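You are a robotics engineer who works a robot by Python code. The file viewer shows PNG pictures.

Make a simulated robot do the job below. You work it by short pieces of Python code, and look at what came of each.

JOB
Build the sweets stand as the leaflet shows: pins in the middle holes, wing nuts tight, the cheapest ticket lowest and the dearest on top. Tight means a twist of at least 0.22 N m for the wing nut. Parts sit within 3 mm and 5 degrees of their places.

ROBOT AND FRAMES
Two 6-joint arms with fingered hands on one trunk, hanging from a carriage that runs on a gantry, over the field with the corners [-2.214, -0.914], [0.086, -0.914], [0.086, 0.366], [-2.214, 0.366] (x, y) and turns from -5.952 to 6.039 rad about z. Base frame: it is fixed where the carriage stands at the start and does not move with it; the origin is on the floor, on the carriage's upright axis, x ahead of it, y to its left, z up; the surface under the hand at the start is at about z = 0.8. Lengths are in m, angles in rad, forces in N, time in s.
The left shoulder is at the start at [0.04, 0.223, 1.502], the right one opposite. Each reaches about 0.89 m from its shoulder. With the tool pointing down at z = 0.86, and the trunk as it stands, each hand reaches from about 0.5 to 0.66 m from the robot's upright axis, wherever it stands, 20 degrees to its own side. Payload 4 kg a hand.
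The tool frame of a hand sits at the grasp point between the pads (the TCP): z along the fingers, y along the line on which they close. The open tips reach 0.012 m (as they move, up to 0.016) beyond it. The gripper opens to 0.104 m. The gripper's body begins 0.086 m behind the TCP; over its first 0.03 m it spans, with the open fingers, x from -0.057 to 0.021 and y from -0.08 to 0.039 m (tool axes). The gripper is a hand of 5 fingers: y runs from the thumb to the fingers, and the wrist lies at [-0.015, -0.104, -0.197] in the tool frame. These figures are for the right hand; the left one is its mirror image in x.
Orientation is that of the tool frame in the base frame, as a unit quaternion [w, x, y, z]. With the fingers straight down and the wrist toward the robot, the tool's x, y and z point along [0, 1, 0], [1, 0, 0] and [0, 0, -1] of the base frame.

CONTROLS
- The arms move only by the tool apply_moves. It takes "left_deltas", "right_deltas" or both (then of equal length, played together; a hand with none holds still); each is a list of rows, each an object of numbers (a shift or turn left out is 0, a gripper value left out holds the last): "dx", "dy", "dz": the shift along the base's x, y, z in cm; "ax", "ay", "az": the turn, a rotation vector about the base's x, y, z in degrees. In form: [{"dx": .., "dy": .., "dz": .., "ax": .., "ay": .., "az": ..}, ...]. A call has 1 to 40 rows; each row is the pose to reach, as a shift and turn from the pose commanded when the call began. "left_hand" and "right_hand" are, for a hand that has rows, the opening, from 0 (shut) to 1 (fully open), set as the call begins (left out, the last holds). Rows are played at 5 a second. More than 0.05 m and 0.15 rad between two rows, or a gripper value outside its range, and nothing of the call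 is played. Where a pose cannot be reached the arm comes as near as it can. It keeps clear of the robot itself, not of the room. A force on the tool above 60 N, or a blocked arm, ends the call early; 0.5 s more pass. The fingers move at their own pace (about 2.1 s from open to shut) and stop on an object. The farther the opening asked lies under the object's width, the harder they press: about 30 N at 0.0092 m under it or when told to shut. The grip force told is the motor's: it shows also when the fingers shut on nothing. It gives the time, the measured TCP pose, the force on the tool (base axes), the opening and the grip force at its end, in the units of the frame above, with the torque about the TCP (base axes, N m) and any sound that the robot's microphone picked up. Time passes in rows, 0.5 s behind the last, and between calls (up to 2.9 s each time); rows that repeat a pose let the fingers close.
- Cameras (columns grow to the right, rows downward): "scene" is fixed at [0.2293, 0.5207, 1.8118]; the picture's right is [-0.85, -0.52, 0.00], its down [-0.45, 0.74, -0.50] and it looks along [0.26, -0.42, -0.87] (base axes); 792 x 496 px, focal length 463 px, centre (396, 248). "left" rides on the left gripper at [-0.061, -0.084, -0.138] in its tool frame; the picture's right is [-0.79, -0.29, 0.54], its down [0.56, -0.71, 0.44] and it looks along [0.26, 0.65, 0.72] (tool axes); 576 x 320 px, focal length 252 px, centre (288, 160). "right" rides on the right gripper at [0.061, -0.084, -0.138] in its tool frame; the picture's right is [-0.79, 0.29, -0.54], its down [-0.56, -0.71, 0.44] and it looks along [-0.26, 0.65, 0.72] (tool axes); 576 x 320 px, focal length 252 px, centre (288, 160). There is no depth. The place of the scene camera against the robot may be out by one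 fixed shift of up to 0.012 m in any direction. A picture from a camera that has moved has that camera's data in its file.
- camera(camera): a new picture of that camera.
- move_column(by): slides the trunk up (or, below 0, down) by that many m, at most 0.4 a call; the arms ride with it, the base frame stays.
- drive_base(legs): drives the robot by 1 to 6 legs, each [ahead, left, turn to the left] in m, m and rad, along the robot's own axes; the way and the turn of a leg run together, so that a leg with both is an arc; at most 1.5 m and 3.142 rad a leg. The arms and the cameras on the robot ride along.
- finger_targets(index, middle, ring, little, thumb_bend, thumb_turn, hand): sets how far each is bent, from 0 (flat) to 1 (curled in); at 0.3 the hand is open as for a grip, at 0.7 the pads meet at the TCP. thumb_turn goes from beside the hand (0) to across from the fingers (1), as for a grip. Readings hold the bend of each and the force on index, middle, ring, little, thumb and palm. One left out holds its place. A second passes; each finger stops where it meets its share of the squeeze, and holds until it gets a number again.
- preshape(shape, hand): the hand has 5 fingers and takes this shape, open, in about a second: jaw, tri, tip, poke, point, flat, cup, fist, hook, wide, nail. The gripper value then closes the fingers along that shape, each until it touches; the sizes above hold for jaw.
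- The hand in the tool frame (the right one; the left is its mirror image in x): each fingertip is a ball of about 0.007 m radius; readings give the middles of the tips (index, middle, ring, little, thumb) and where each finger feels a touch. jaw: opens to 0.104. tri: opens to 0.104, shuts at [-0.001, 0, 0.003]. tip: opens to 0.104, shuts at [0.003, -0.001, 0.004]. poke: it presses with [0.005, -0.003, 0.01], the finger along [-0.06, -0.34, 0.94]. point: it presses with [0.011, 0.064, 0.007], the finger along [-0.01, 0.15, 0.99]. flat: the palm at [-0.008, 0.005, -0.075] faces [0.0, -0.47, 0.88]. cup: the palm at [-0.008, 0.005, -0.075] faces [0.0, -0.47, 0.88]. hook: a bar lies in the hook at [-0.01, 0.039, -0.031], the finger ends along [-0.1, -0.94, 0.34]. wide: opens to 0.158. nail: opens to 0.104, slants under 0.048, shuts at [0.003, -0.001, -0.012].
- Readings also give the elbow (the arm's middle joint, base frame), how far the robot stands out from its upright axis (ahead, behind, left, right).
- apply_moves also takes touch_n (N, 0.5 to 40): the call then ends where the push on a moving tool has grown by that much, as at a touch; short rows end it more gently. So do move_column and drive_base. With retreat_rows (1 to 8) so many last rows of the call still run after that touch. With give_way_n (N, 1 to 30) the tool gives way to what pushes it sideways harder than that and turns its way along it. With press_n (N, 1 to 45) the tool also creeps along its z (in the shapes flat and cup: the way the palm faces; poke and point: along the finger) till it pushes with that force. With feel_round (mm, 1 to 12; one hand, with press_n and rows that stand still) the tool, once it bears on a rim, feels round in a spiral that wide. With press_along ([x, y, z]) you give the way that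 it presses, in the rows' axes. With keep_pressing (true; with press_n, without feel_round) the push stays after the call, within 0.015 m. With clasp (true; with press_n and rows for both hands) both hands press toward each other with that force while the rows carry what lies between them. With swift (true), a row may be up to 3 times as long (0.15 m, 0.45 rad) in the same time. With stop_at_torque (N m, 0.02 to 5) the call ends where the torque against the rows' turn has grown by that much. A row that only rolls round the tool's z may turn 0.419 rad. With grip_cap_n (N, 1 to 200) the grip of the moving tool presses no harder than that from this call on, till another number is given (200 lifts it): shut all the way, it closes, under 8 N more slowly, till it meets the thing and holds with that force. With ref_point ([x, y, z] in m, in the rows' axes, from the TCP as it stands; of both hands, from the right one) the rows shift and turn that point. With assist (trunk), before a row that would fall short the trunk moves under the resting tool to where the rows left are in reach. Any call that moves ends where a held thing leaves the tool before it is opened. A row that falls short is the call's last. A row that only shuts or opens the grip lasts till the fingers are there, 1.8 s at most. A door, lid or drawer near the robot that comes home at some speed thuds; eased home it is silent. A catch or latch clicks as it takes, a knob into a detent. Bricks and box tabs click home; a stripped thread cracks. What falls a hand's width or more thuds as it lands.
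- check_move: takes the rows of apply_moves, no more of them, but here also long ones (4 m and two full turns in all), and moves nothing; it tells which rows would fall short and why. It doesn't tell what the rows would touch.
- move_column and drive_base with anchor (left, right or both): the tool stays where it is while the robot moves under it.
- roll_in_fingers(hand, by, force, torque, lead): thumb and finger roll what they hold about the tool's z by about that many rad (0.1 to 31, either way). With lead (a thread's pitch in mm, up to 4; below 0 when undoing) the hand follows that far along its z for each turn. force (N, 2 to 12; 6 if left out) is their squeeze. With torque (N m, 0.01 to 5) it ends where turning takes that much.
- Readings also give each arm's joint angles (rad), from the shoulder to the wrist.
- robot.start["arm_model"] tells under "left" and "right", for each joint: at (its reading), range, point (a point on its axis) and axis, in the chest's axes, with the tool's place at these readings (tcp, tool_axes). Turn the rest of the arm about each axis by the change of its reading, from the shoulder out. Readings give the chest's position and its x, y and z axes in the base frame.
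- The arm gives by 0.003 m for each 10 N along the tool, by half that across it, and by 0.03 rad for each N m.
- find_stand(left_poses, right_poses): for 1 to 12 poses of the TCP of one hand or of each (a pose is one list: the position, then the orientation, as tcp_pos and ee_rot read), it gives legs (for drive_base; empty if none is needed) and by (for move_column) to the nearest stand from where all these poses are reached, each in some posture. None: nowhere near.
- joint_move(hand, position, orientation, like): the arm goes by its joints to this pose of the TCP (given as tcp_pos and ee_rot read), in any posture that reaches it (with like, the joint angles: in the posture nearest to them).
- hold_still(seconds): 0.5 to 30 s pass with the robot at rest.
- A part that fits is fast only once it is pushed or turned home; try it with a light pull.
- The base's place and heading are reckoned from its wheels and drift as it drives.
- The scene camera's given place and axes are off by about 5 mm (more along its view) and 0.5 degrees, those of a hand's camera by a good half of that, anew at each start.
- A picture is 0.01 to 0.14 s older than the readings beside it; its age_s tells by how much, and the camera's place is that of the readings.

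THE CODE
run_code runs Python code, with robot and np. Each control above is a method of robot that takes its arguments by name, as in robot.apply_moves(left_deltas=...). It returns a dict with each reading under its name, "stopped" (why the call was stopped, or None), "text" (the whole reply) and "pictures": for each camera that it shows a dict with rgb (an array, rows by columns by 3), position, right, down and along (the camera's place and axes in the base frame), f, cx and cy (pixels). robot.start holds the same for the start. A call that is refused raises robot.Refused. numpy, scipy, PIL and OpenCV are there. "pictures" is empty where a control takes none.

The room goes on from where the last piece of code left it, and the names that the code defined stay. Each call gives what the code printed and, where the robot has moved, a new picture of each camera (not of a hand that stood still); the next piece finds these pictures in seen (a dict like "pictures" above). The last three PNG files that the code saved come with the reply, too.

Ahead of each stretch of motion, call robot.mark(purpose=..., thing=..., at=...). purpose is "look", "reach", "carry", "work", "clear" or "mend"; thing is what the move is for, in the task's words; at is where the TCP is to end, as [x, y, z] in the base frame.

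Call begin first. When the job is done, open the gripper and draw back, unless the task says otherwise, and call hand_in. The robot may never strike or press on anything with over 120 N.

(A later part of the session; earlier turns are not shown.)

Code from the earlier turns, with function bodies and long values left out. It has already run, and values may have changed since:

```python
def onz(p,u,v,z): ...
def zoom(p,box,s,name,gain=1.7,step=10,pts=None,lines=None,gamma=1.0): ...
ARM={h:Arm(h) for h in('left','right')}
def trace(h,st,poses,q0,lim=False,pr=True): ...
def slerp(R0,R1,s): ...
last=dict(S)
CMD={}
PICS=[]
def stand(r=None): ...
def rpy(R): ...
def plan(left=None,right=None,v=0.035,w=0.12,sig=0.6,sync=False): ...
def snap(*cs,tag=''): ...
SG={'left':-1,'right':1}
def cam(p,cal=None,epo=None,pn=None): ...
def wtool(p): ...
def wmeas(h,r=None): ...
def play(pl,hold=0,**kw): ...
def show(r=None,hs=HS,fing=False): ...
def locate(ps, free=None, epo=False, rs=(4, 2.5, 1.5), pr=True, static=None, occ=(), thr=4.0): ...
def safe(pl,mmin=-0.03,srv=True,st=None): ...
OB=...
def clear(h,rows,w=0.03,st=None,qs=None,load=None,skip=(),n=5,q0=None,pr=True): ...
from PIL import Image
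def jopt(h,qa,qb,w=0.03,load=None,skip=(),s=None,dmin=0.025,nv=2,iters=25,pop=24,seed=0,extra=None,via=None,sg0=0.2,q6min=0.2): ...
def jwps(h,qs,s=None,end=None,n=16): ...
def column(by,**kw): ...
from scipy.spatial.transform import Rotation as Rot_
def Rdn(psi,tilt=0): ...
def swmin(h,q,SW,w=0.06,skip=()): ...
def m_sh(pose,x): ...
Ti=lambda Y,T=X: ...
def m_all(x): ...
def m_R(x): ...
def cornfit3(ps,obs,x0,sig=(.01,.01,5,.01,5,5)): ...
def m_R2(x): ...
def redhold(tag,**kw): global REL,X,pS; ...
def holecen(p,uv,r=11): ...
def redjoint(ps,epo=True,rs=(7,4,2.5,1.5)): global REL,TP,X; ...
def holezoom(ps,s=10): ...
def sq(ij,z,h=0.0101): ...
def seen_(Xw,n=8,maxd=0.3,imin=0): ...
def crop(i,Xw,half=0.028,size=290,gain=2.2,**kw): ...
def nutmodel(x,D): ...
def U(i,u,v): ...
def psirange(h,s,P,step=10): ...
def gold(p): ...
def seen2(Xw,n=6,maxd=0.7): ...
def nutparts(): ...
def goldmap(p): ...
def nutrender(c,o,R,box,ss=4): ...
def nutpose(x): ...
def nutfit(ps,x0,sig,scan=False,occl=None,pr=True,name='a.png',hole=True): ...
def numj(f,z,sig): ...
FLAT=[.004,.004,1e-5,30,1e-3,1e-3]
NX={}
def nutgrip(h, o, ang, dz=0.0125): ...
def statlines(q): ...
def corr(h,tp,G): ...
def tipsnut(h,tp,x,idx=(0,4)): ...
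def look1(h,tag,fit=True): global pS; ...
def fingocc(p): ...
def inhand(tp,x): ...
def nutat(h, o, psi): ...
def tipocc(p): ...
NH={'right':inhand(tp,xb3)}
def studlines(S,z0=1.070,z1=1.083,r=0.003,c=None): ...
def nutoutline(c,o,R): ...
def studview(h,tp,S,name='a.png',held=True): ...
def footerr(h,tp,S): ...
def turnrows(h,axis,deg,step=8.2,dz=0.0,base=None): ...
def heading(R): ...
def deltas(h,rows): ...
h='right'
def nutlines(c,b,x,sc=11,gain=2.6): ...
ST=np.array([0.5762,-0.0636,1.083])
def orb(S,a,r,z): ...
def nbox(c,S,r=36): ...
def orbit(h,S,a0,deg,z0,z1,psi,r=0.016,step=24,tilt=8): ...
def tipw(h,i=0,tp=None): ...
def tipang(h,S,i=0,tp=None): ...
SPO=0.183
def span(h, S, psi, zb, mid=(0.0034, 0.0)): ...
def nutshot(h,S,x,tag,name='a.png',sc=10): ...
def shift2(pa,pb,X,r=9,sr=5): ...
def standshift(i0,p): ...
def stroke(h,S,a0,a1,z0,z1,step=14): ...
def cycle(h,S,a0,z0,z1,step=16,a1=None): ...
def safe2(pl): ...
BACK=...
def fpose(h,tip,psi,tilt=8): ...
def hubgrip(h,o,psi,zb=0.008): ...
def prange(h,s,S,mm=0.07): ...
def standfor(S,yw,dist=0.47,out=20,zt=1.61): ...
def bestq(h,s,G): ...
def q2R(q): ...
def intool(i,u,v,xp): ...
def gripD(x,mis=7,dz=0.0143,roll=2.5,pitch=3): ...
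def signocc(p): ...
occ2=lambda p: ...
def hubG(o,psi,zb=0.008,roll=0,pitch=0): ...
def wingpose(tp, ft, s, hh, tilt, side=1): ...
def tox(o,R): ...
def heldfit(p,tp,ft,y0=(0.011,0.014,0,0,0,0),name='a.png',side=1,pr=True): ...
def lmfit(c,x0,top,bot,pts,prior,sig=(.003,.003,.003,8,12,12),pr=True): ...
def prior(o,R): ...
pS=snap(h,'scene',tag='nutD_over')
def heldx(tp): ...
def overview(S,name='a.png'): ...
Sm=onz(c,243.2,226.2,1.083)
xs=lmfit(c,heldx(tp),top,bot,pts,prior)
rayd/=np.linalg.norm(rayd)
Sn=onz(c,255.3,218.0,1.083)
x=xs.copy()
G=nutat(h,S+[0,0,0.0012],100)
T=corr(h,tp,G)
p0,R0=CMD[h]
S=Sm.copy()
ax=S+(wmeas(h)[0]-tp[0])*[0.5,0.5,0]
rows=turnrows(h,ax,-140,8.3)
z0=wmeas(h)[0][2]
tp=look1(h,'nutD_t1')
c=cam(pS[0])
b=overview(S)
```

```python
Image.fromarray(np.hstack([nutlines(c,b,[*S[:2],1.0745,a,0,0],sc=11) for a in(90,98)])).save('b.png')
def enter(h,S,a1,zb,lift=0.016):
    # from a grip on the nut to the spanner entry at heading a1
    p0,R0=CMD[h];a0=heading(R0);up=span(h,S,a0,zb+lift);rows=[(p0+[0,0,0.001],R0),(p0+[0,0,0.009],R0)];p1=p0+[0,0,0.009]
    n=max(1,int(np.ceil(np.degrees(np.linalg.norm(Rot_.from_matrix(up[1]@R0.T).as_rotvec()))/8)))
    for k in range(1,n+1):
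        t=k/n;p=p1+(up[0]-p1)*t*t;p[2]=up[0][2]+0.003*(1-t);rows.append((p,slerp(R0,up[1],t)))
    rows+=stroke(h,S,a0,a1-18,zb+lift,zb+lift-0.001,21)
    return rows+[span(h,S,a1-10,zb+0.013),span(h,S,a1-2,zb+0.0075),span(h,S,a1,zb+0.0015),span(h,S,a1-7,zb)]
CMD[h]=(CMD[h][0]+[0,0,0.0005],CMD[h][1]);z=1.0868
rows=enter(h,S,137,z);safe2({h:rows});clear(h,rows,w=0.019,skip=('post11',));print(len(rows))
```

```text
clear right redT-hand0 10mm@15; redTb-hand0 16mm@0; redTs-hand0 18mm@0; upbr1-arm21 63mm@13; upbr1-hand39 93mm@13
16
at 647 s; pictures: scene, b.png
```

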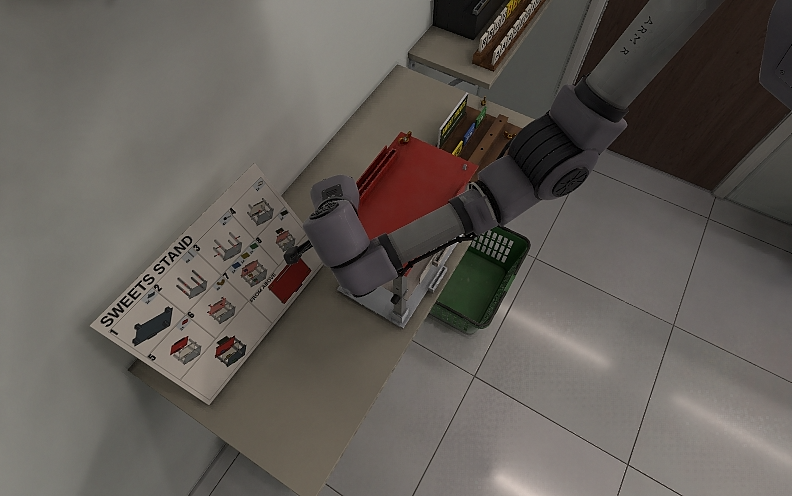

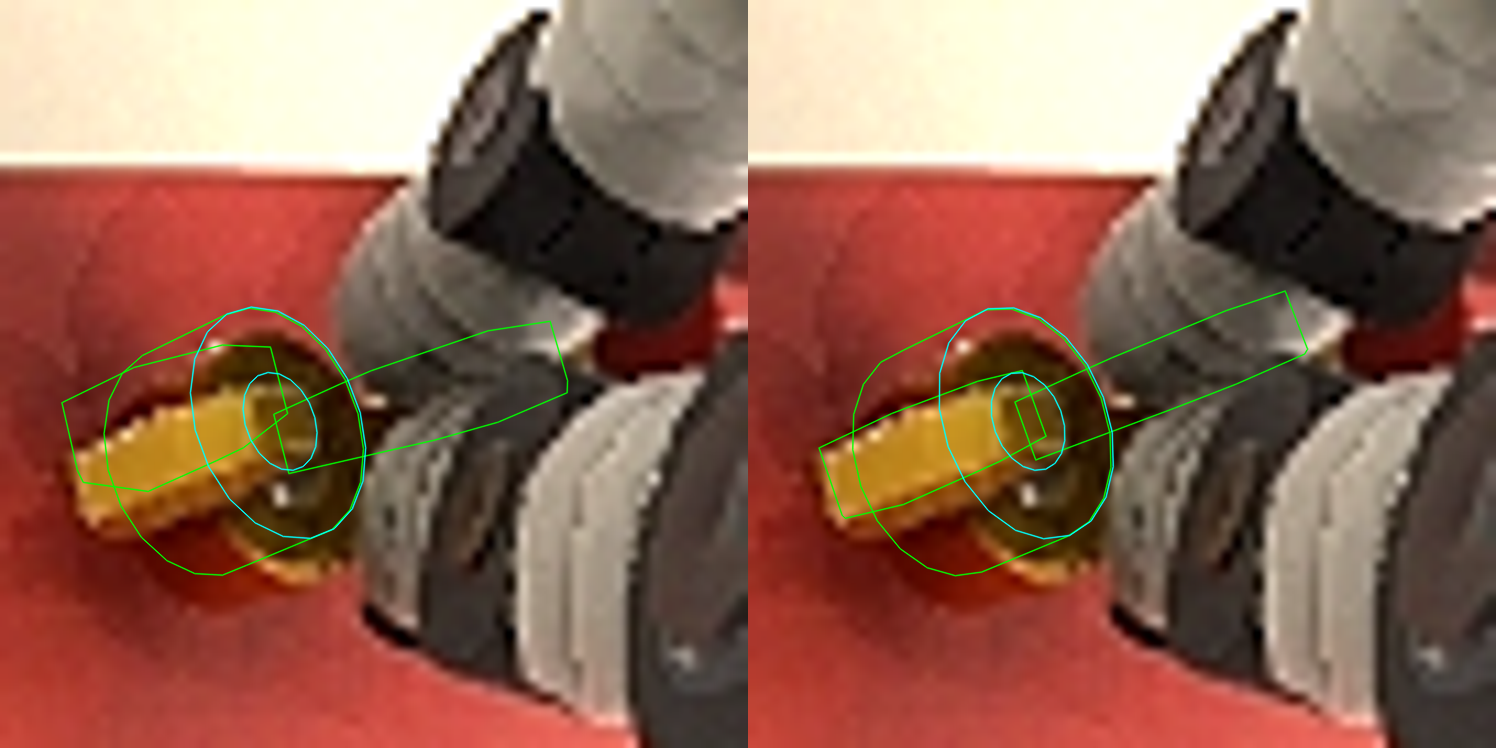

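```python
r=play({h:rows},right_hand=SPO);show(hs=(h,),fing=True)
tp,c,b=nutshot(h,S,(1.0745,93),'nutD_span0');print((tp[0]-CMD[h][0])*1000)
```

```text
t 651.7 stopped: None | stand [-0.012  0.013  1.621  0.954]
  right [0.5818 0.1887 1.0895] [  0.1  -0.  130. ] err [-1.3  0.6 -1. ] [-0.   0.1  0. ] F [0.8, -0.4, -0.4] T [-0.01, 0.02, -0.02] w 0.0168 g 0.1 q [ 0.36  0.46  0.    1.21  1.07 -1.54 -1.48]
    ff [0.0, 0.0, 0.1, 0.0, 0.0, 0.1] tips [[0.0068, 0.0152, 0.005], [-0.01, -0.004, -0.0472], [-0.026, -0.0071, -0.0557], [-0.0415, -0.0094, -0.0616], [0.0005, -0.018, 0.0027]]
   stops so far: 1, the hardest at 65 N
index [145.8  16.6   1.8] thumb [-44.1  17.3   4. ] None
[-1.3155 -0.1334 -0.7819]
at 652 s; pictures: scene, right, a.png
```

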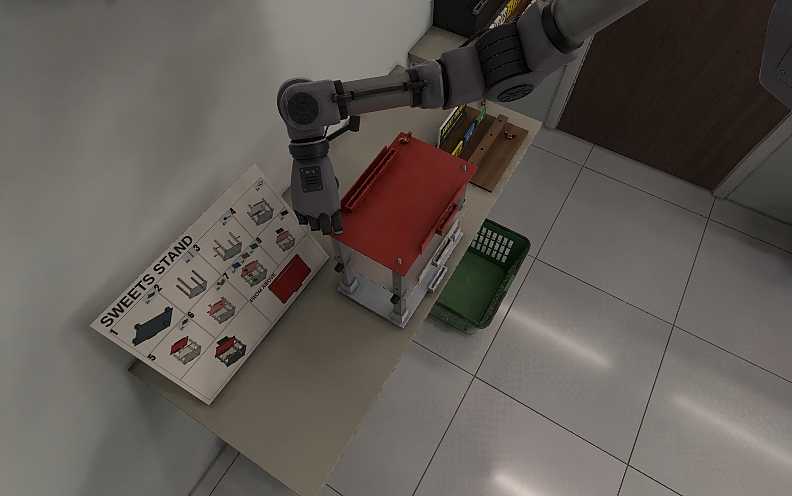

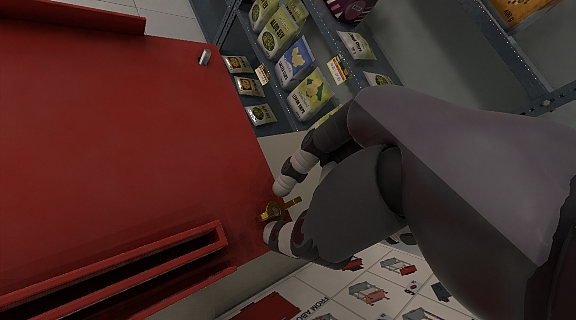

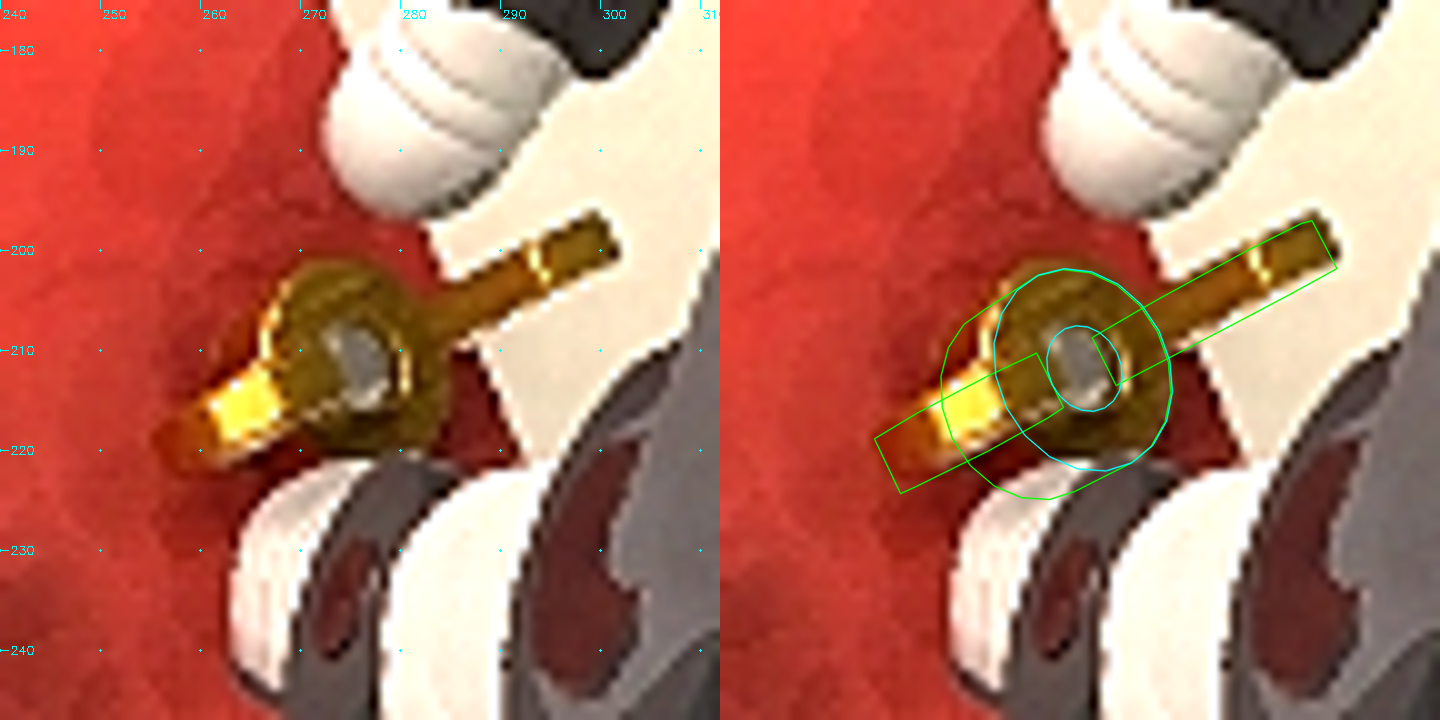

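```python
def fstat():
    f=last[h+'_finger forces'];return 'ff %.1f %.1f Tz %.2f w %.4f'%(f[0],f[4],last[h+'_wrist_torque'][2],last[h+'_width'])
def rundown(S,a0,z,n,step=20):
    for k in range(n):
        z1=max(z-0.0005,1.0828);rows=cycle(h,S,a0,z,z1,step);z=z1
        if k==0:safe2({h:rows})
        r=play({h:rows},stop_at_torque=0.13);print(k,r['t'],r['stopped'],fstat())
        if r['stopped'] or max(last[h+'_finger forces'])>3:break
    return z
SB=S+[0.0006,0,0];A0=-62
rows=stroke(h,SB,130,A0,z,z-0.0005,17.5);z-=0.0005;safe2({h:rows})
r=play({h:rows},stop_at_torque=0.13);print(r['stopped'],fstat())
if not r['stopped'] and 0.5<max(last[h+'_finger forces'])<3:z=rundown(SB,A0,z,5)
show(hs=(h,));tp,c,b=nutshot(h,S,(1.0715,heading(wmeas(h)[1])-23),'nutD_s1')
```

```text
None ff 1.4 1.1 Tz 0.06 w 0.0182
0 659.6 None ff 1.6 1.0 Tz 0.04 w 0.0158
1 664.8 None ff 1.5 1.1 Tz 0.03 w 0.0208
2 670.1 None ff 1.7 0.9 Tz 0.01 w 0.0177
3 675.5 None ff 1.4 1.0 Tz 0.06 w 0.0178
4 681.1 None ff 1.4 1.1 Tz 0.01 w 0.0184
t 681.1 stopped: None | stand [-0.012  0.013  1.621  0.954]
  right [0.5773 0.1849 1.0878] [  0.1   0.1 -62.2] err [-0.8  0.6  0.3] [ 0.1 -0.1 -0.2] F [0.4, -0.8, -0.3] T [0.01, -0.01, 0.01] w 0.0184 g 0.0 q [ 0.4   0.    0.    1.05 -0.58 -1.74  2.02]
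   stops so far: 1, the hardest at 65 N
index [-49.   15.    0.3] thumb [129.1  19.2   0.4] [[0.0011, 0.0142, 0.0043], None, None, None, [0.007, -0.0149, 0.0024]]
at 681 s; pictures: scene, right, a.png
```

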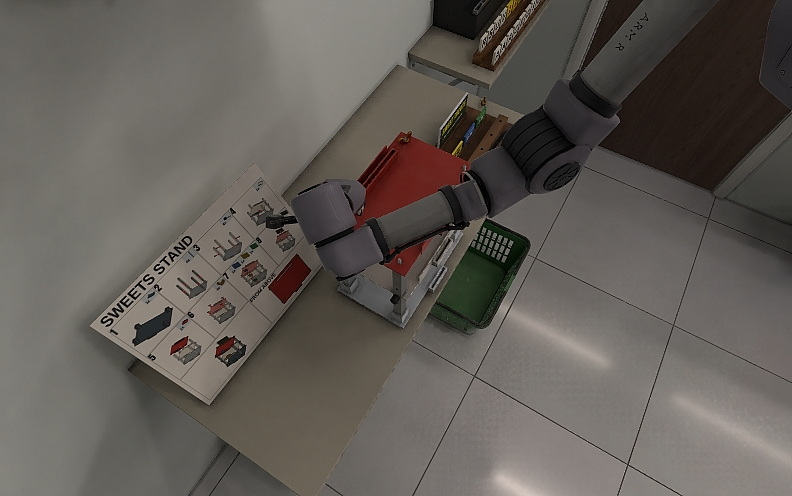

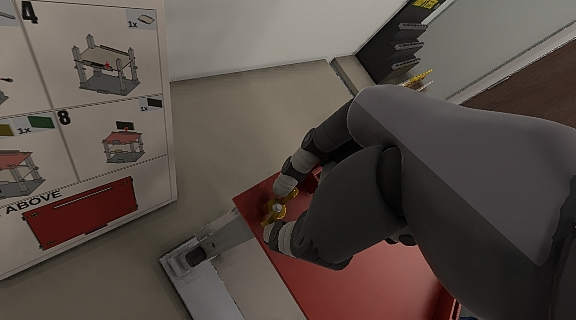

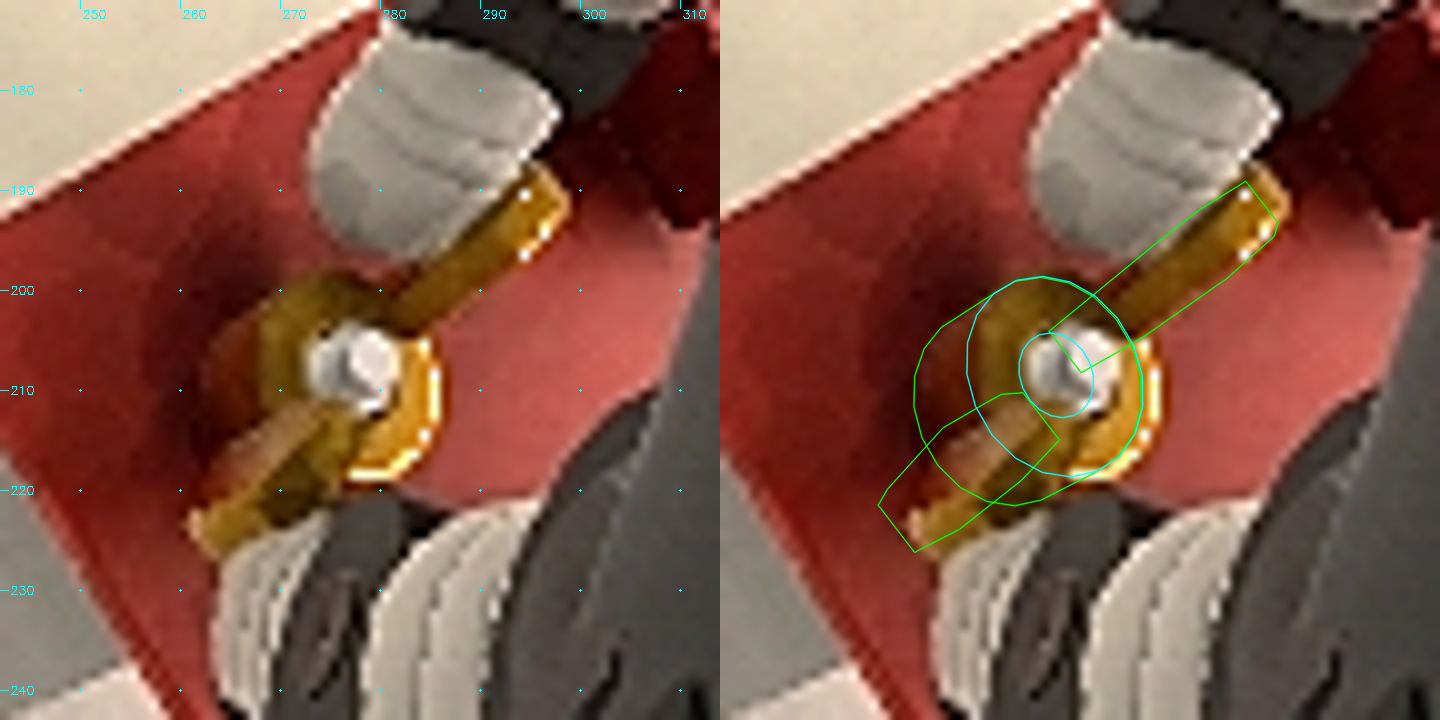

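```python
def guarded(S,a0,z,n=4,step=12,tq=0.14):
    for k in range(n):
        z1=max(z-0.0005,1.0828);rows=cycle(h,S,a0,z,z1,step);z=z1;m=len(BACK)
        r=play({h:rows[:m]})
        if r['stopped']:print(r['stopped']);break
        r=play({h:rows[m:]},stop_at_torque=tq);print(k,r['t'],r['stopped'],fstat(),'psi %.1f'%heading(wmeas(h)[1]))
        if r['stopped'] or max(last[h+'_finger forces'])>3:break
    return z
z=guarded(SB,A0,z);show(hs=(h,),fing=True)
tp,c,b=nutshot(h,S,(1.070,heading(wmeas(h)[1])-18),'nutD_s2');standshift(372,pS[1])
```

```text
0 687.9 None ff 1.3 1.1 Tz 0.06 w 0.0215 psi -62.3
1 694.6 stopped in row 16 (right hand): the torque grew by the amount asked; the commanded pose is now the measured one ff 3.8 3.8 Tz 0.09 w 0.0199 psi -33.8
t 694.6 stopped: stopped in row 16 (right hand): the torque grew by the amount asked; the commanded pose is now the measured one | stand [-0.012  0.013  1.621  0.954]
  right [0.5778 0.1826 1.0874] [  0.1   0.1 -33.8] err [0. 0. 0.] [0. 0. 0.] F [1.5, -0.1, -0.7] T [0.03, -0.01, 0.09] w 0.0199 g 0.0 q [ 0.23  0.    0.    1.28 -0.64 -1.5   1.57]
    ff [3.8, 0.1, 0.0, 0.0, 3.8, 0.1] tips [[0.007, 0.0159, 0.0038], [-0.0103, -0.0034, -0.0472], [-0.0261, -0.0075, -0.0552], [-0.0421, -0.0101, -0.0626], [0.0002, -0.0163, 0.0028]]
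   stops so far: 1, the hardest at 65 N | stopped in row 16 (right hand): the torque grew by the amount asked; the commanded pose is now the measured one
index [-19.1  14.2  -0. ] thumb [155.9  18.8   1.1] [[0.0021, 0.0153, 0.0037], None, None, None, [0.0055, -0.0166, 0.0023]]
base NL [-0.1  0.1]  base FL [ 0.3 -0.1]  base hold [-0.1  0.5]  top NL [ 0.4 -0.2]  top FL [11.6 -2.3]  top NR [ 0.1 -0.7]  leaflet [-0.1 -0. ]
at 695 s; pictures: scene, right, a.png
```

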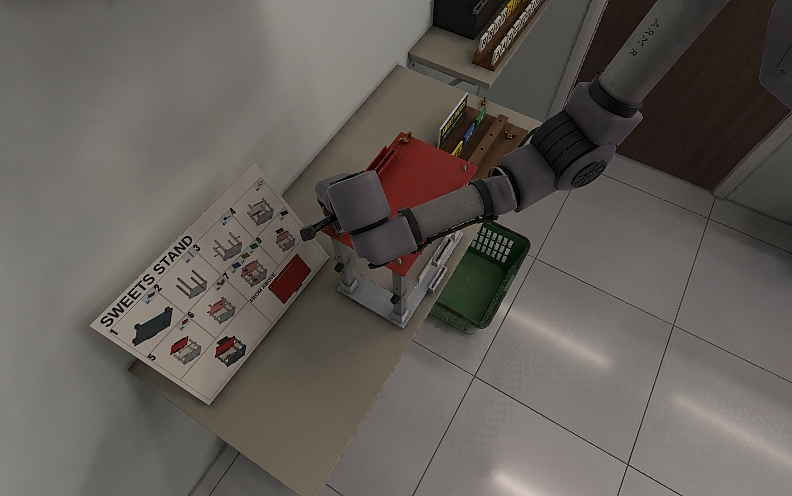

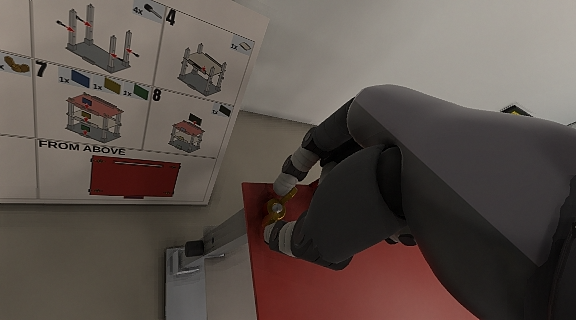

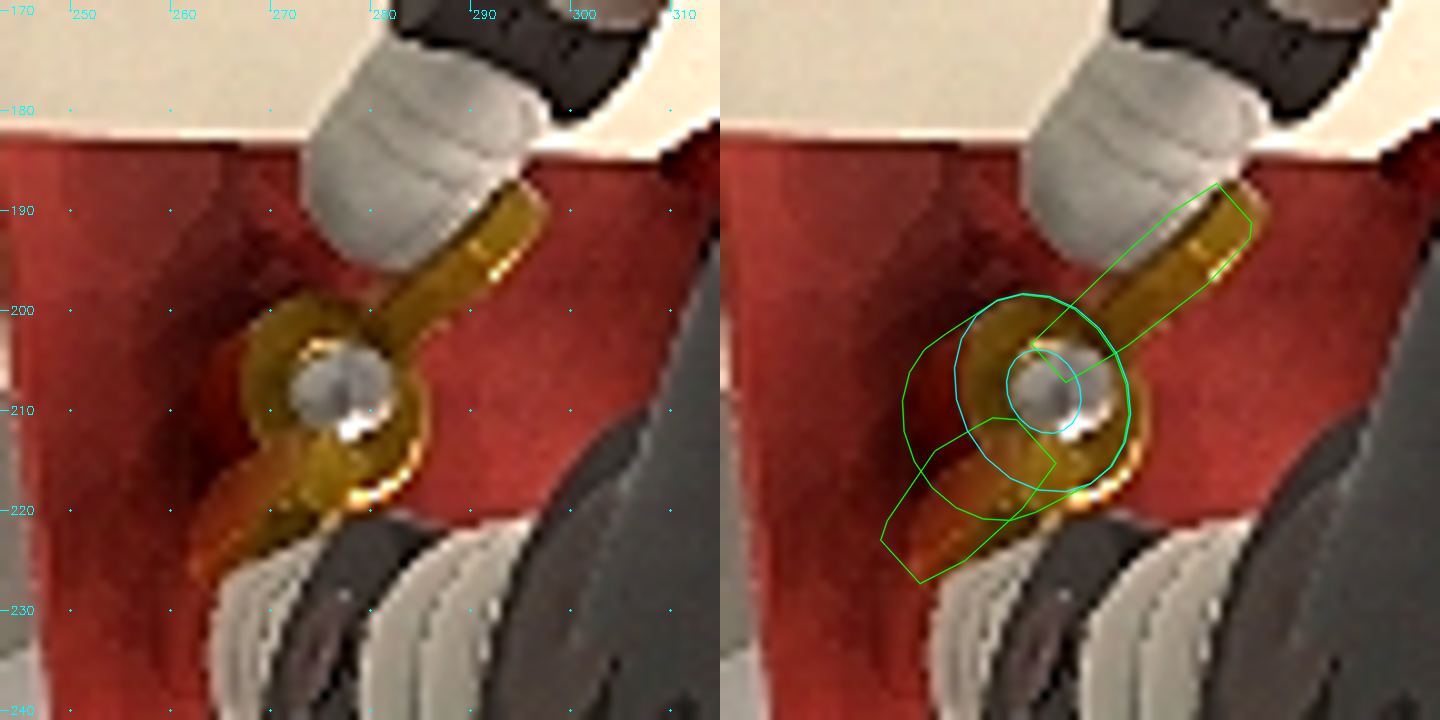

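```python
def tqnow():
    f=last[h+'_finger forces'];return (f[0]+f[4])/2*0.0315,last[h+'_wrist_torque'][2]
def snug(deg,step=3.5):
    p0,R0=CMD[h];ax=p0+R0@[0.0034*SG[h],0,0]
    r=play({h:turnrows(h,ax,-deg,step)},stop_at_torque=0.3);print(deg,r['stopped'],fstat(),'psi %.1f'%heading(wmeas(h)[1]),'tq %.2f %.2f'%tqnow(),last[h+'_force']);return r
t0=tqnow()[0];r=snug(12);t1=tqnow()[0];print('slope',(t1-t0)/12)
print(last[h+'_fingertips'][0],last[h+'_fingertips'][4],last.get(h+'_touch'))
```

```text
12 None ff 8.8 8.6 Tz 0.29 w 0.0155 psi -45.3 tq 0.27 0.29 [1.4, -0.9, 1.6]
slope 0.012862499999999997
[0.0068, 0.0165, 0.0053] [-0.0021, -0.0187, 0.0027] [[0.0033, 0.0145, 0.0046], None, None, None, [0.0039, -0.017, 0.0022]]
at 696 s; pictures: scene, right
```

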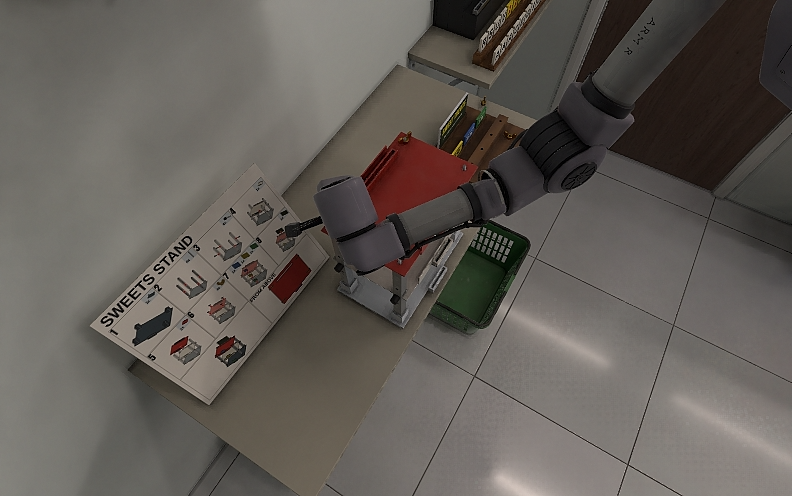

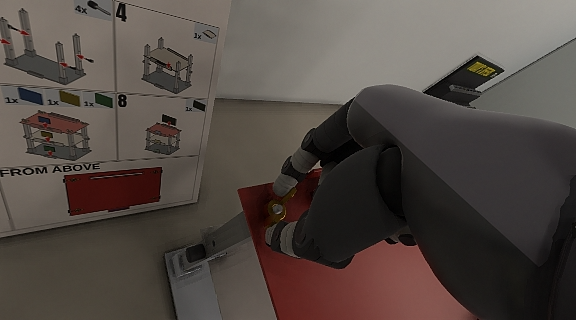

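```python
r=snug(5);pS=snap(h,'scene',tag='nutD_tight');standshift(372,pS[1])
G=nutgrip(h,NX['C'],NX['C'][3]-180);s=stand()
for zt in(1.36,1.38,1.40,1.42):
    s[2]=zt;o=[]
    for nm,g in(('tips',G),('tips+',(G[0]+[0,0,0.06],G[1]))):
        q=bestq(h,s,g);o.append(None if q is None else (round(ARM[h].margin(q),2),np.round(q,2).tolist()))
    print(zt,o)
```

```text
5 None ff 10.6 9.9 Tz 0.36 w 0.0222 psi -50.4 tq 0.32 0.36 [1.7, 0.3, 0.0]
base NL [-0.1  0.1]  base FL [ 0.4 -0. ]  base hold [-0.1  0.2]  top NL [-1.5  2.6]  top FL [ 3.2 20.6]  top NR [ 0.6 -1. ]  leaflet [-0. -0.]
1.36 [None, None]
1.38 [(np.float64(0.09), [-1.06, 1.01, 0.0, 1.14, 0.72, -0.71, 2.43]), None]
1.4 [(np.float64(0.23), [-0.92, 0.93, 0.0, 1.04, 0.68, -0.73, 2.33]), None]
1.42 [(np.float64(0.36), [-0.79, 0.87, 0.0, 0.91, 0.63, -0.73, 2.23]), None]
at 697 s; pictures: scene, right
```

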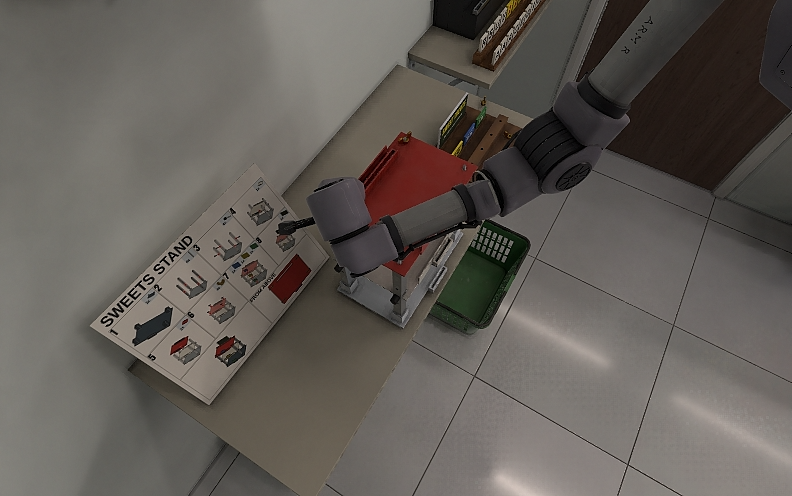

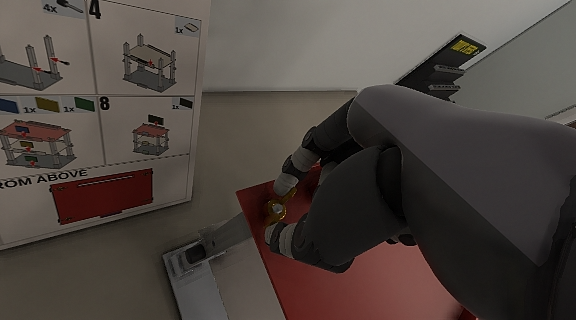

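```python
for zt in(1.42,1.44,1.455):
    s[2]=zt;print(zt,[None if q is None else (round(ARM[h].margin(q),2),round(q[3],2)) for q in(bestq(h,s,(G[0]+[0,0,d],G[1])) for d in(0,0.02))])
DZ=1.621-1.44
def leave(S,z):
    a0=heading(CMD[h][1]);return [span(h,S,a0+a,z+dz) for a,dz in((7,0),(14,0.001),(20,0.007),(22,0.018))]
def after(rows,wp,**kw):
    C0=CMD[h];CMD[h]=rows[-1];pl=plan(**{h:wp},**kw);CMD[h]=C0;pl[h]=rows+pl[h][1:];return pl
H=(G[0]+[0,0,0.02+DZ],G[1]);rows=leave(SB,z)
pl=after(rows,[(rows[-1][0]+[0,-0.015,0.02],rows[-1][1]),(np.array([0.565,-0.07,1.135]),Rdn(-45)),(np.array([0.565,-0.2,1.125]),Rdn(-56)),H],v=0.042,sig=0.7)
safe(pl);clear(h,pl[h][4:],w=0.05);print(rpy(H[1]))
```

```text
1.42 [(np.float64(0.36), np.float64(0.91)), (np.float64(0.23), np.float64(1.04))]
1.44 [(np.float64(0.45), np.float64(0.75)), (np.float64(0.36), np.float64(0.91))]
1.455 [(np.float64(0.28), np.float64(0.58)), (np.float64(0.47), np.float64(0.79))]
  right 24 rows m -0.23 |q6| 0.73 dq 0.32 end [-0.79  0.87  0.    0.91  0.63 -0.73  2.23]
right hand would fall short: row 15, 16, 17, 18, 19 (row 15: joint 1 at its end (1 is at the shoulder); short by 0.031 m and 0.035 rad; another posture of the arm reaches the last pose; with assist the robot looks for a place from which the rows are in reach)
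right fingertips at the last pose, as now bent (base frame): [[0.581, -0.541, 1.013], [0.561, -0.524, 1.064], [0.544, -0.523, 1.072], [0.528
Traceback (most recent call last):
  File "code344", line 10, in <module>
    safe(pl);clear(h,pl[h][4:],w=0.05);print(rpy(H[1]))
    ~~~~^^^^
  File "code56", line 12, in safe
    if not ok:raise RuntimeError('path not safe')
              ^^^^^^^^^^^^^^^^^^^^^^^^^^^^^^^^^^^
RuntimeError: path not safe
at 697 s; pictures: scene
```

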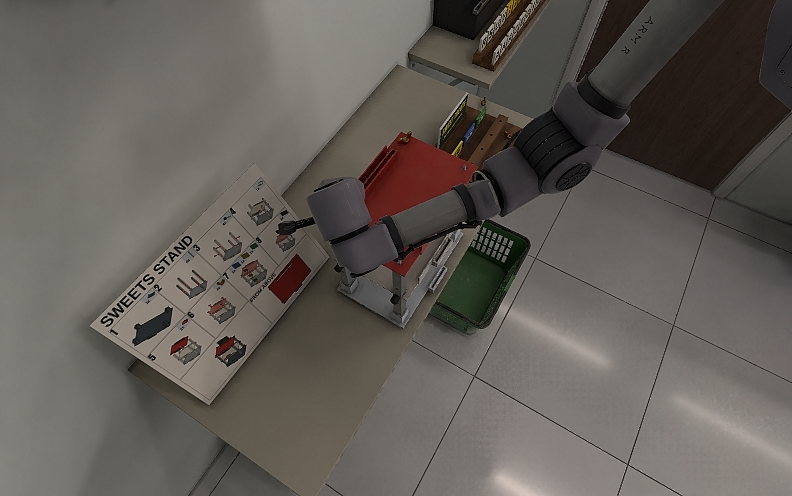

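```python
for k_,P in(('nutFR',ST),('nutFL',S)):OB[k_]=([P[0],P[1],1.08],[0.019,0.019,0.0095],np.eye(3))
up=(rows[-1][0]+[0,-0.012,0.02],rows[-1][1]);qa=np.array(trace(h,stand(),rows+[up],last[h+'_joint angles'],pr=False)[-1]);qb=bestq(h,stand(),H)
qs=jopt(h,qa,qb,w=0.05,dmin=0.03)
pl=after(rows,[up]+jwps(h,qs,end=H,n=10),v=0.042,sig=0.7);safe(pl);clear(h,pl[h][5:],w=0.05)
print(np.round([p for p,_ in pl[h]],3).tolist())
s=stand();s[2]=1.44;print([round(swmin(k,q,[s],0.05),3) for k,q in(('left',last['left_joint angles']),(h,qb))])
```

```text
jopt right cost 0.93 len 0.76 rot 1.01 slack 0.000 margin 0.22
  right 25 rows m 0.21 |q6| 0.73 dq 0.12 end [-0.79  0.86  0.    0.91  0.63 -0.73  2.23]
  clear right nutFL-hand24 27mm@0; redTs-hand24 33mm@0; redTb-hand0 36mm@0; post11-hand24 36mm@0; redT-hand24 46mm@0
[[0.579, 0.183, 1.087], [0.579, 0.183, 1.088], [0.579, 0.183, 1.094], [0.579, 0.183, 1.105], [0.583, 0.171, 1.115], [0.594, 0.142, 1.126], [0.611, 0.105, 1.132], [0.628, 0.067, 1.138], [0.642, 0.028, 1.143], [0.653, -0.011, 1.144], [0.661, -0.051, 1.137], [0.664, -0.09, 1.123], [0.664, -0.128, 1.105], [0.661, -0.165, 1.086], [0.655, -0.202, 1.067], [0.647, -0.239, 1.049], [0.638, -0.277, 1.034], [0.627, -0.315, 1.021], [0.615, -0.354, 1.011], [0.603, -0.394, 1.005], [0.591, -0.434, 1.004], [0.581, -0.474, 1.007], [0.573, -0.508, 1.014], [0.569, -0.524, 1.017], [0.569, -0.526, 1.018]]
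[np.float64(0.133), np.float64(0.014)]
at 697 s; pictures: scene
```

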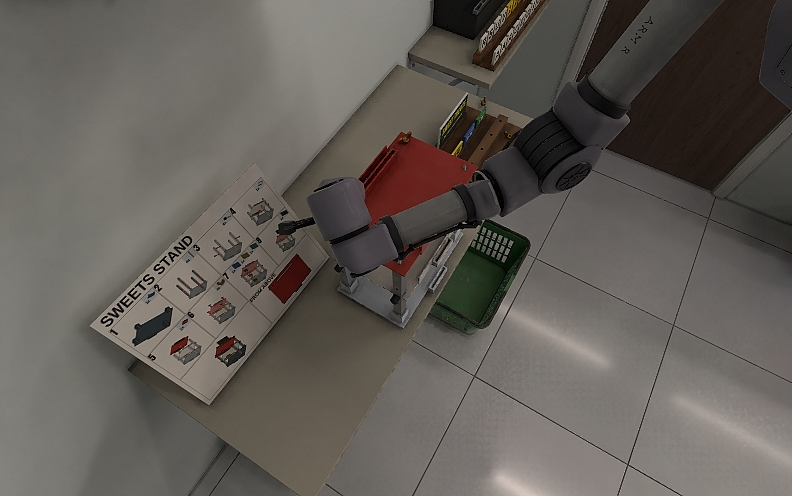

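```python
robot.mark(purpose='reach',thing='wing nut',at=list(G[0]))
r=play(pl,right_hand=0.49);show(hs=(h,))
tp=look1(h,'nutC_high');standshift(372,pS[1])
x,_=nutfit(pS[:1],NX['C'],FLAT,occl=tipocc);locate(pS[:1],rs=(4,2,1.5))
G=nutgrip(h,x,x[3]-180);clear(h,[G],w=0.05,st=list(s),qs=[bestq(h,s,G)]);print((tp[0]-G[0])*1000)
```

```text
t 702.1 stopped: None | stand [-0.012  0.013  1.621  0.954]
  right [ 0.5703 -0.5246  1.0163] [ -0.1   0.  -81.6] err [ 1.5  1.4 -1.5] [-0.   0.1  0.1] F [0.5, -0.1, -0.2] T [0.01, 0.0, -0.01] w 0.0522 g 0.1 q [-0.76  0.86  0.    0.88  0.63 -0.72  2.2 ]
   stops so far: 1, the hardest at 65 N
base NL [-0.1  0. ]  base FL [ 0.3 -0. ]  base hold [-0.2  0.3]  top NL [0.4 0. ]  top FL [ 1.3 -0.5]  top NR [-0.  -0.5]  leaflet [-0. -0.]
nut [  0.5674  -0.526    0.8007 102.3998  -0.      -0.    ] cost 19.9
epo [ 0.0033  0.0007 -0.0099] r/TR:13(0.09)
  clear right tray-hand24 1mm@0; table-hand24 5mm@0; tickets-hand26 7mm@0; sign-hand28 21mm@0; wshelf-hand1 43mm@0
[  6.5553   2.2944 199.3352]
at 702 s; pictures: scene, right, a.png
```

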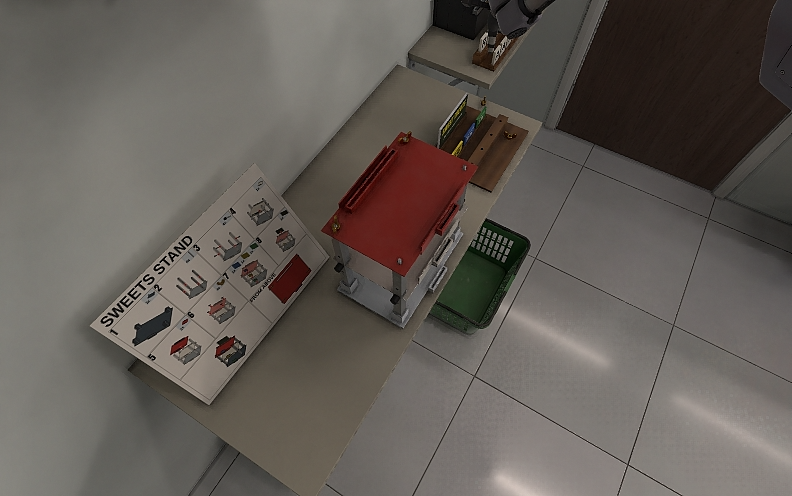

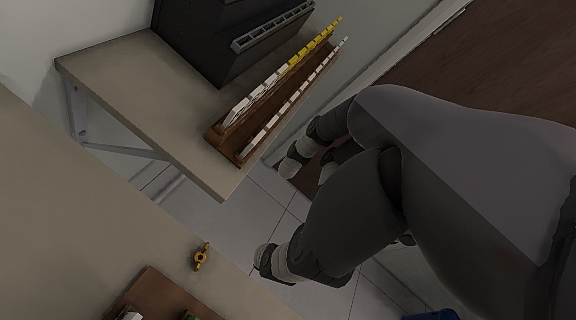

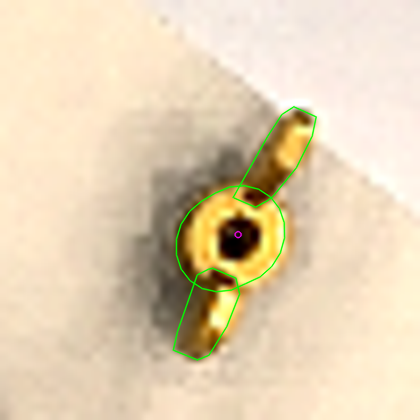

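```python
NX['C']=x.copy();r=column(-0.180)
tp=look1(h,'nutC_hov');x,_=nutfit(pS[:1],NX['C'],FLAT,occl=tipocc);G=nutgrip(h,x,x[3]-180,0.0135);print((tp[0]-G[0])*1000,rpy(G[1]),(tp[0]-wmeas(h)[0])*1000)
c=cam(pS[0]);b=nbox(c,x[:3]+[0,0,.009],30);Image.fromarray(np.hstack([zoom(c,b,12,None,step=10,gain=2.2),nutlines(c,b,x,sc=12,gain=2.2)])).save('a.png')
```

```text
t 704.8 stopped: None | stand [-0.011  0.013  1.442  0.954]
  left [0.1623 0.7244 1.1121] [-14.1  47.8 134.7] err [2.9 3.2 1.2] [ 0.   0.1 -0.3] F [0.7, 0.0, 0.0] T [0.01, 0.0, 0.01] w 0.0657 g 0.0 q [ 0.88  0.13  0.    1.04  0.3  -1.77  1.56]
  right [ 0.5698 -0.5258  0.8378] [ -0.2  -0.1 -81.6] err [0.9 0.2 0. ] [-0.1  0.2  0.1] F [0.5, 0.1, -0.9] T [0.04, -0.02, -0.03] w 0.0522 g 0.1 q [-0.76  0.86  0.    0.89  0.63 -0.72  2.2 ]
   stops so far: 1, the hardest at 65 N
no edges
nut [  0.5669  -0.5284   0.8007 101.3708  -0.      -0.    ] cost 34.2
[ 6.9017  3.1415 19.1007] [  0.    0.  -87.5] [ 0.4712  0.4091 -0.9   ]
at 705 s; pictures: scene, right, left, a.png
```

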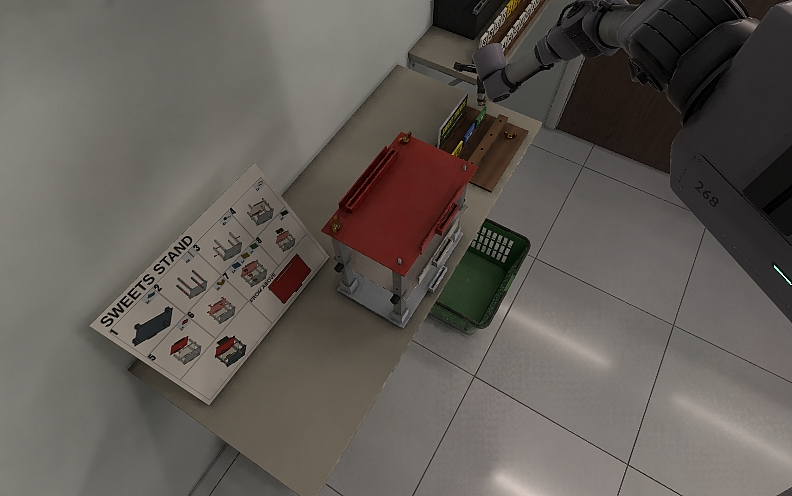

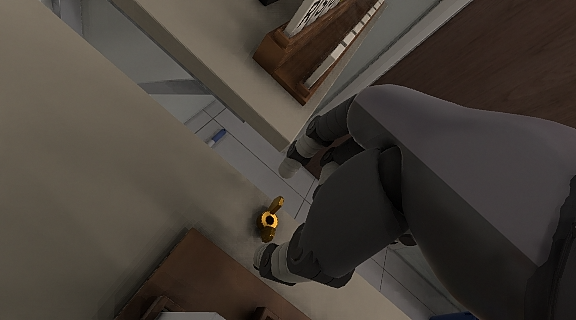

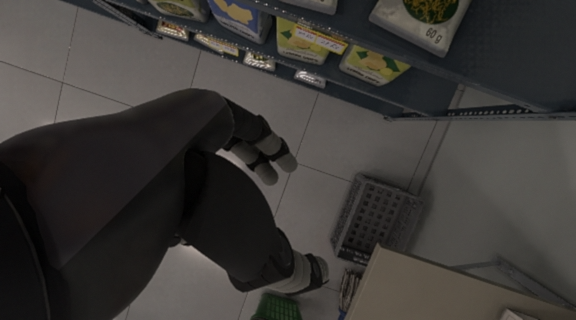

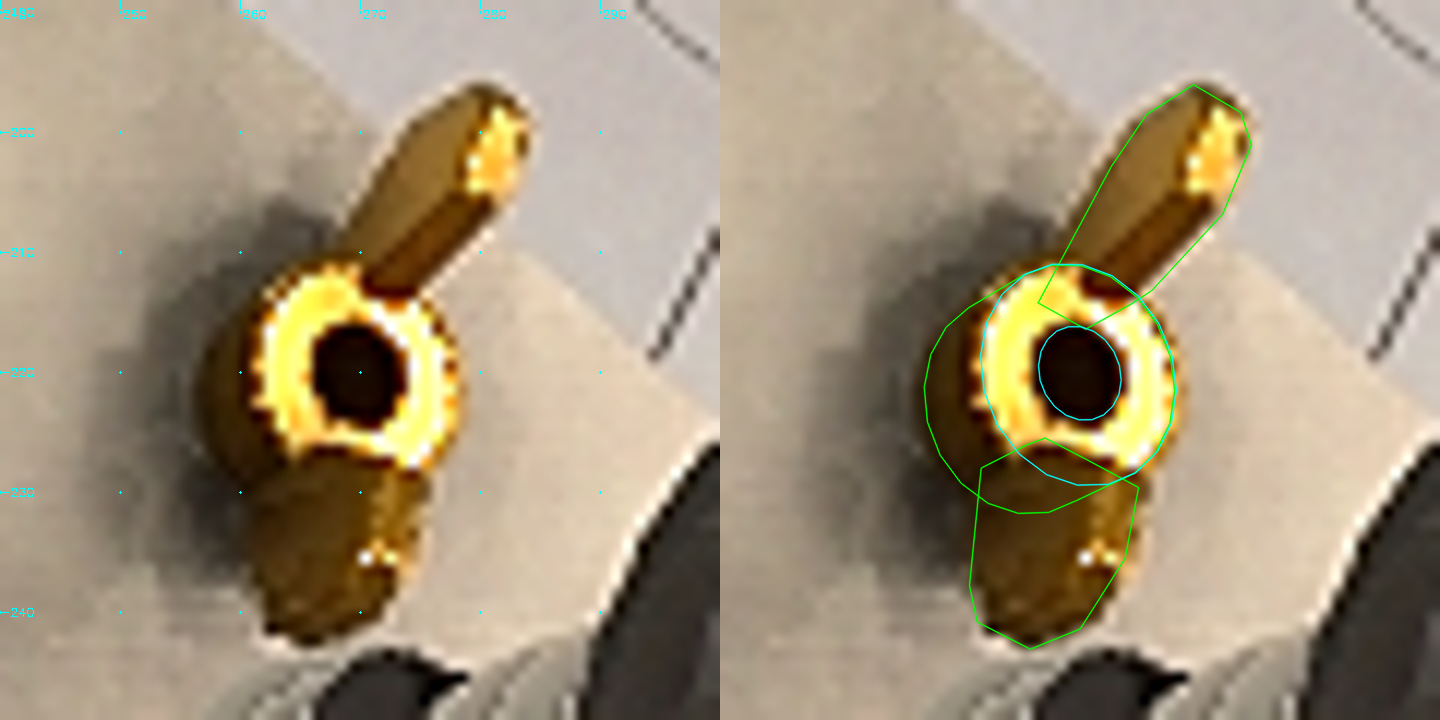

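```python
NX['C']=x.copy();T=corr(h,tp,G);p0,R0=CMD[h];T=(T[0]+[0.0008,0.0006,0.0],T[1])
rows=[(p0+(T[0]-p0)*[a,a,b_],slerp(R0,T[1],a)) for a,b_ in((.5,.15),(.9,.45),(1,.8),(1,1))];safe({h:rows})
r=play({h:rows},right_hand=0.44);show(hs=(h,),fing=True)
tp=look1(h,'nutC_down');x,_=nutfit(pS[:1],NX['C'],FLAT,occl=tipocc);print(tipsnut(h,tp,x),(tp[0]-wmeas(h)[0])*1000)
c=cam(pS[0]);b=nbox(c,x[:3]+[0,0,.009],45);Image.fromarray(np.hstack([zoom(c,b,8,None,step=10,gain=2.2),nutlines(c,b,x,sc=8,gain=2.2)])).save('a.png')
```

```text
right 4 rows m 0.39 |q6| 0.75 dq 0.06 end [-0.63  0.81  0.    0.74  0.65 -0.75  2.16]
t 706.1 stopped: None | stand [-0.011  0.013  1.442  0.954]
  right [ 0.5619 -0.5279  0.817 ] [  0.1   0.3 -87.7] err [-0.8  0.8 -1.7] [ 0.3  0.1 -0.1] F [-0.3, 0.1, -0.3] T [0.01, 0.01, 0.01] w 0.0468 g 0.0 q [-0.61  0.81  0.    0.72  0.65 -0.75  2.13]
    ff [0.0, 0.0, 0.0, 0.0, 0.0, 0.0] tips [[0.0082, 0.0297, 0.0039], [-0.0093, -0.0024, -0.0474], [-0.0261, -0.0075, -0.0552], [-0.0421, -0.0101, -0.0626], [0.001, -0.0311, 0.0036]]
   stops so far: 1, the hardest at 65 N
no edges
nut [  0.5671  -0.5275   0.8007 101.5365  -0.      -0.    ] cost 23.7
[[-29.6   0.1  12.2]
 [ 31.6  -2.6  12.8]] [ 1.5733  0.7468 -0.0838]
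at 706 s; pictures: scene, right, a.png
```

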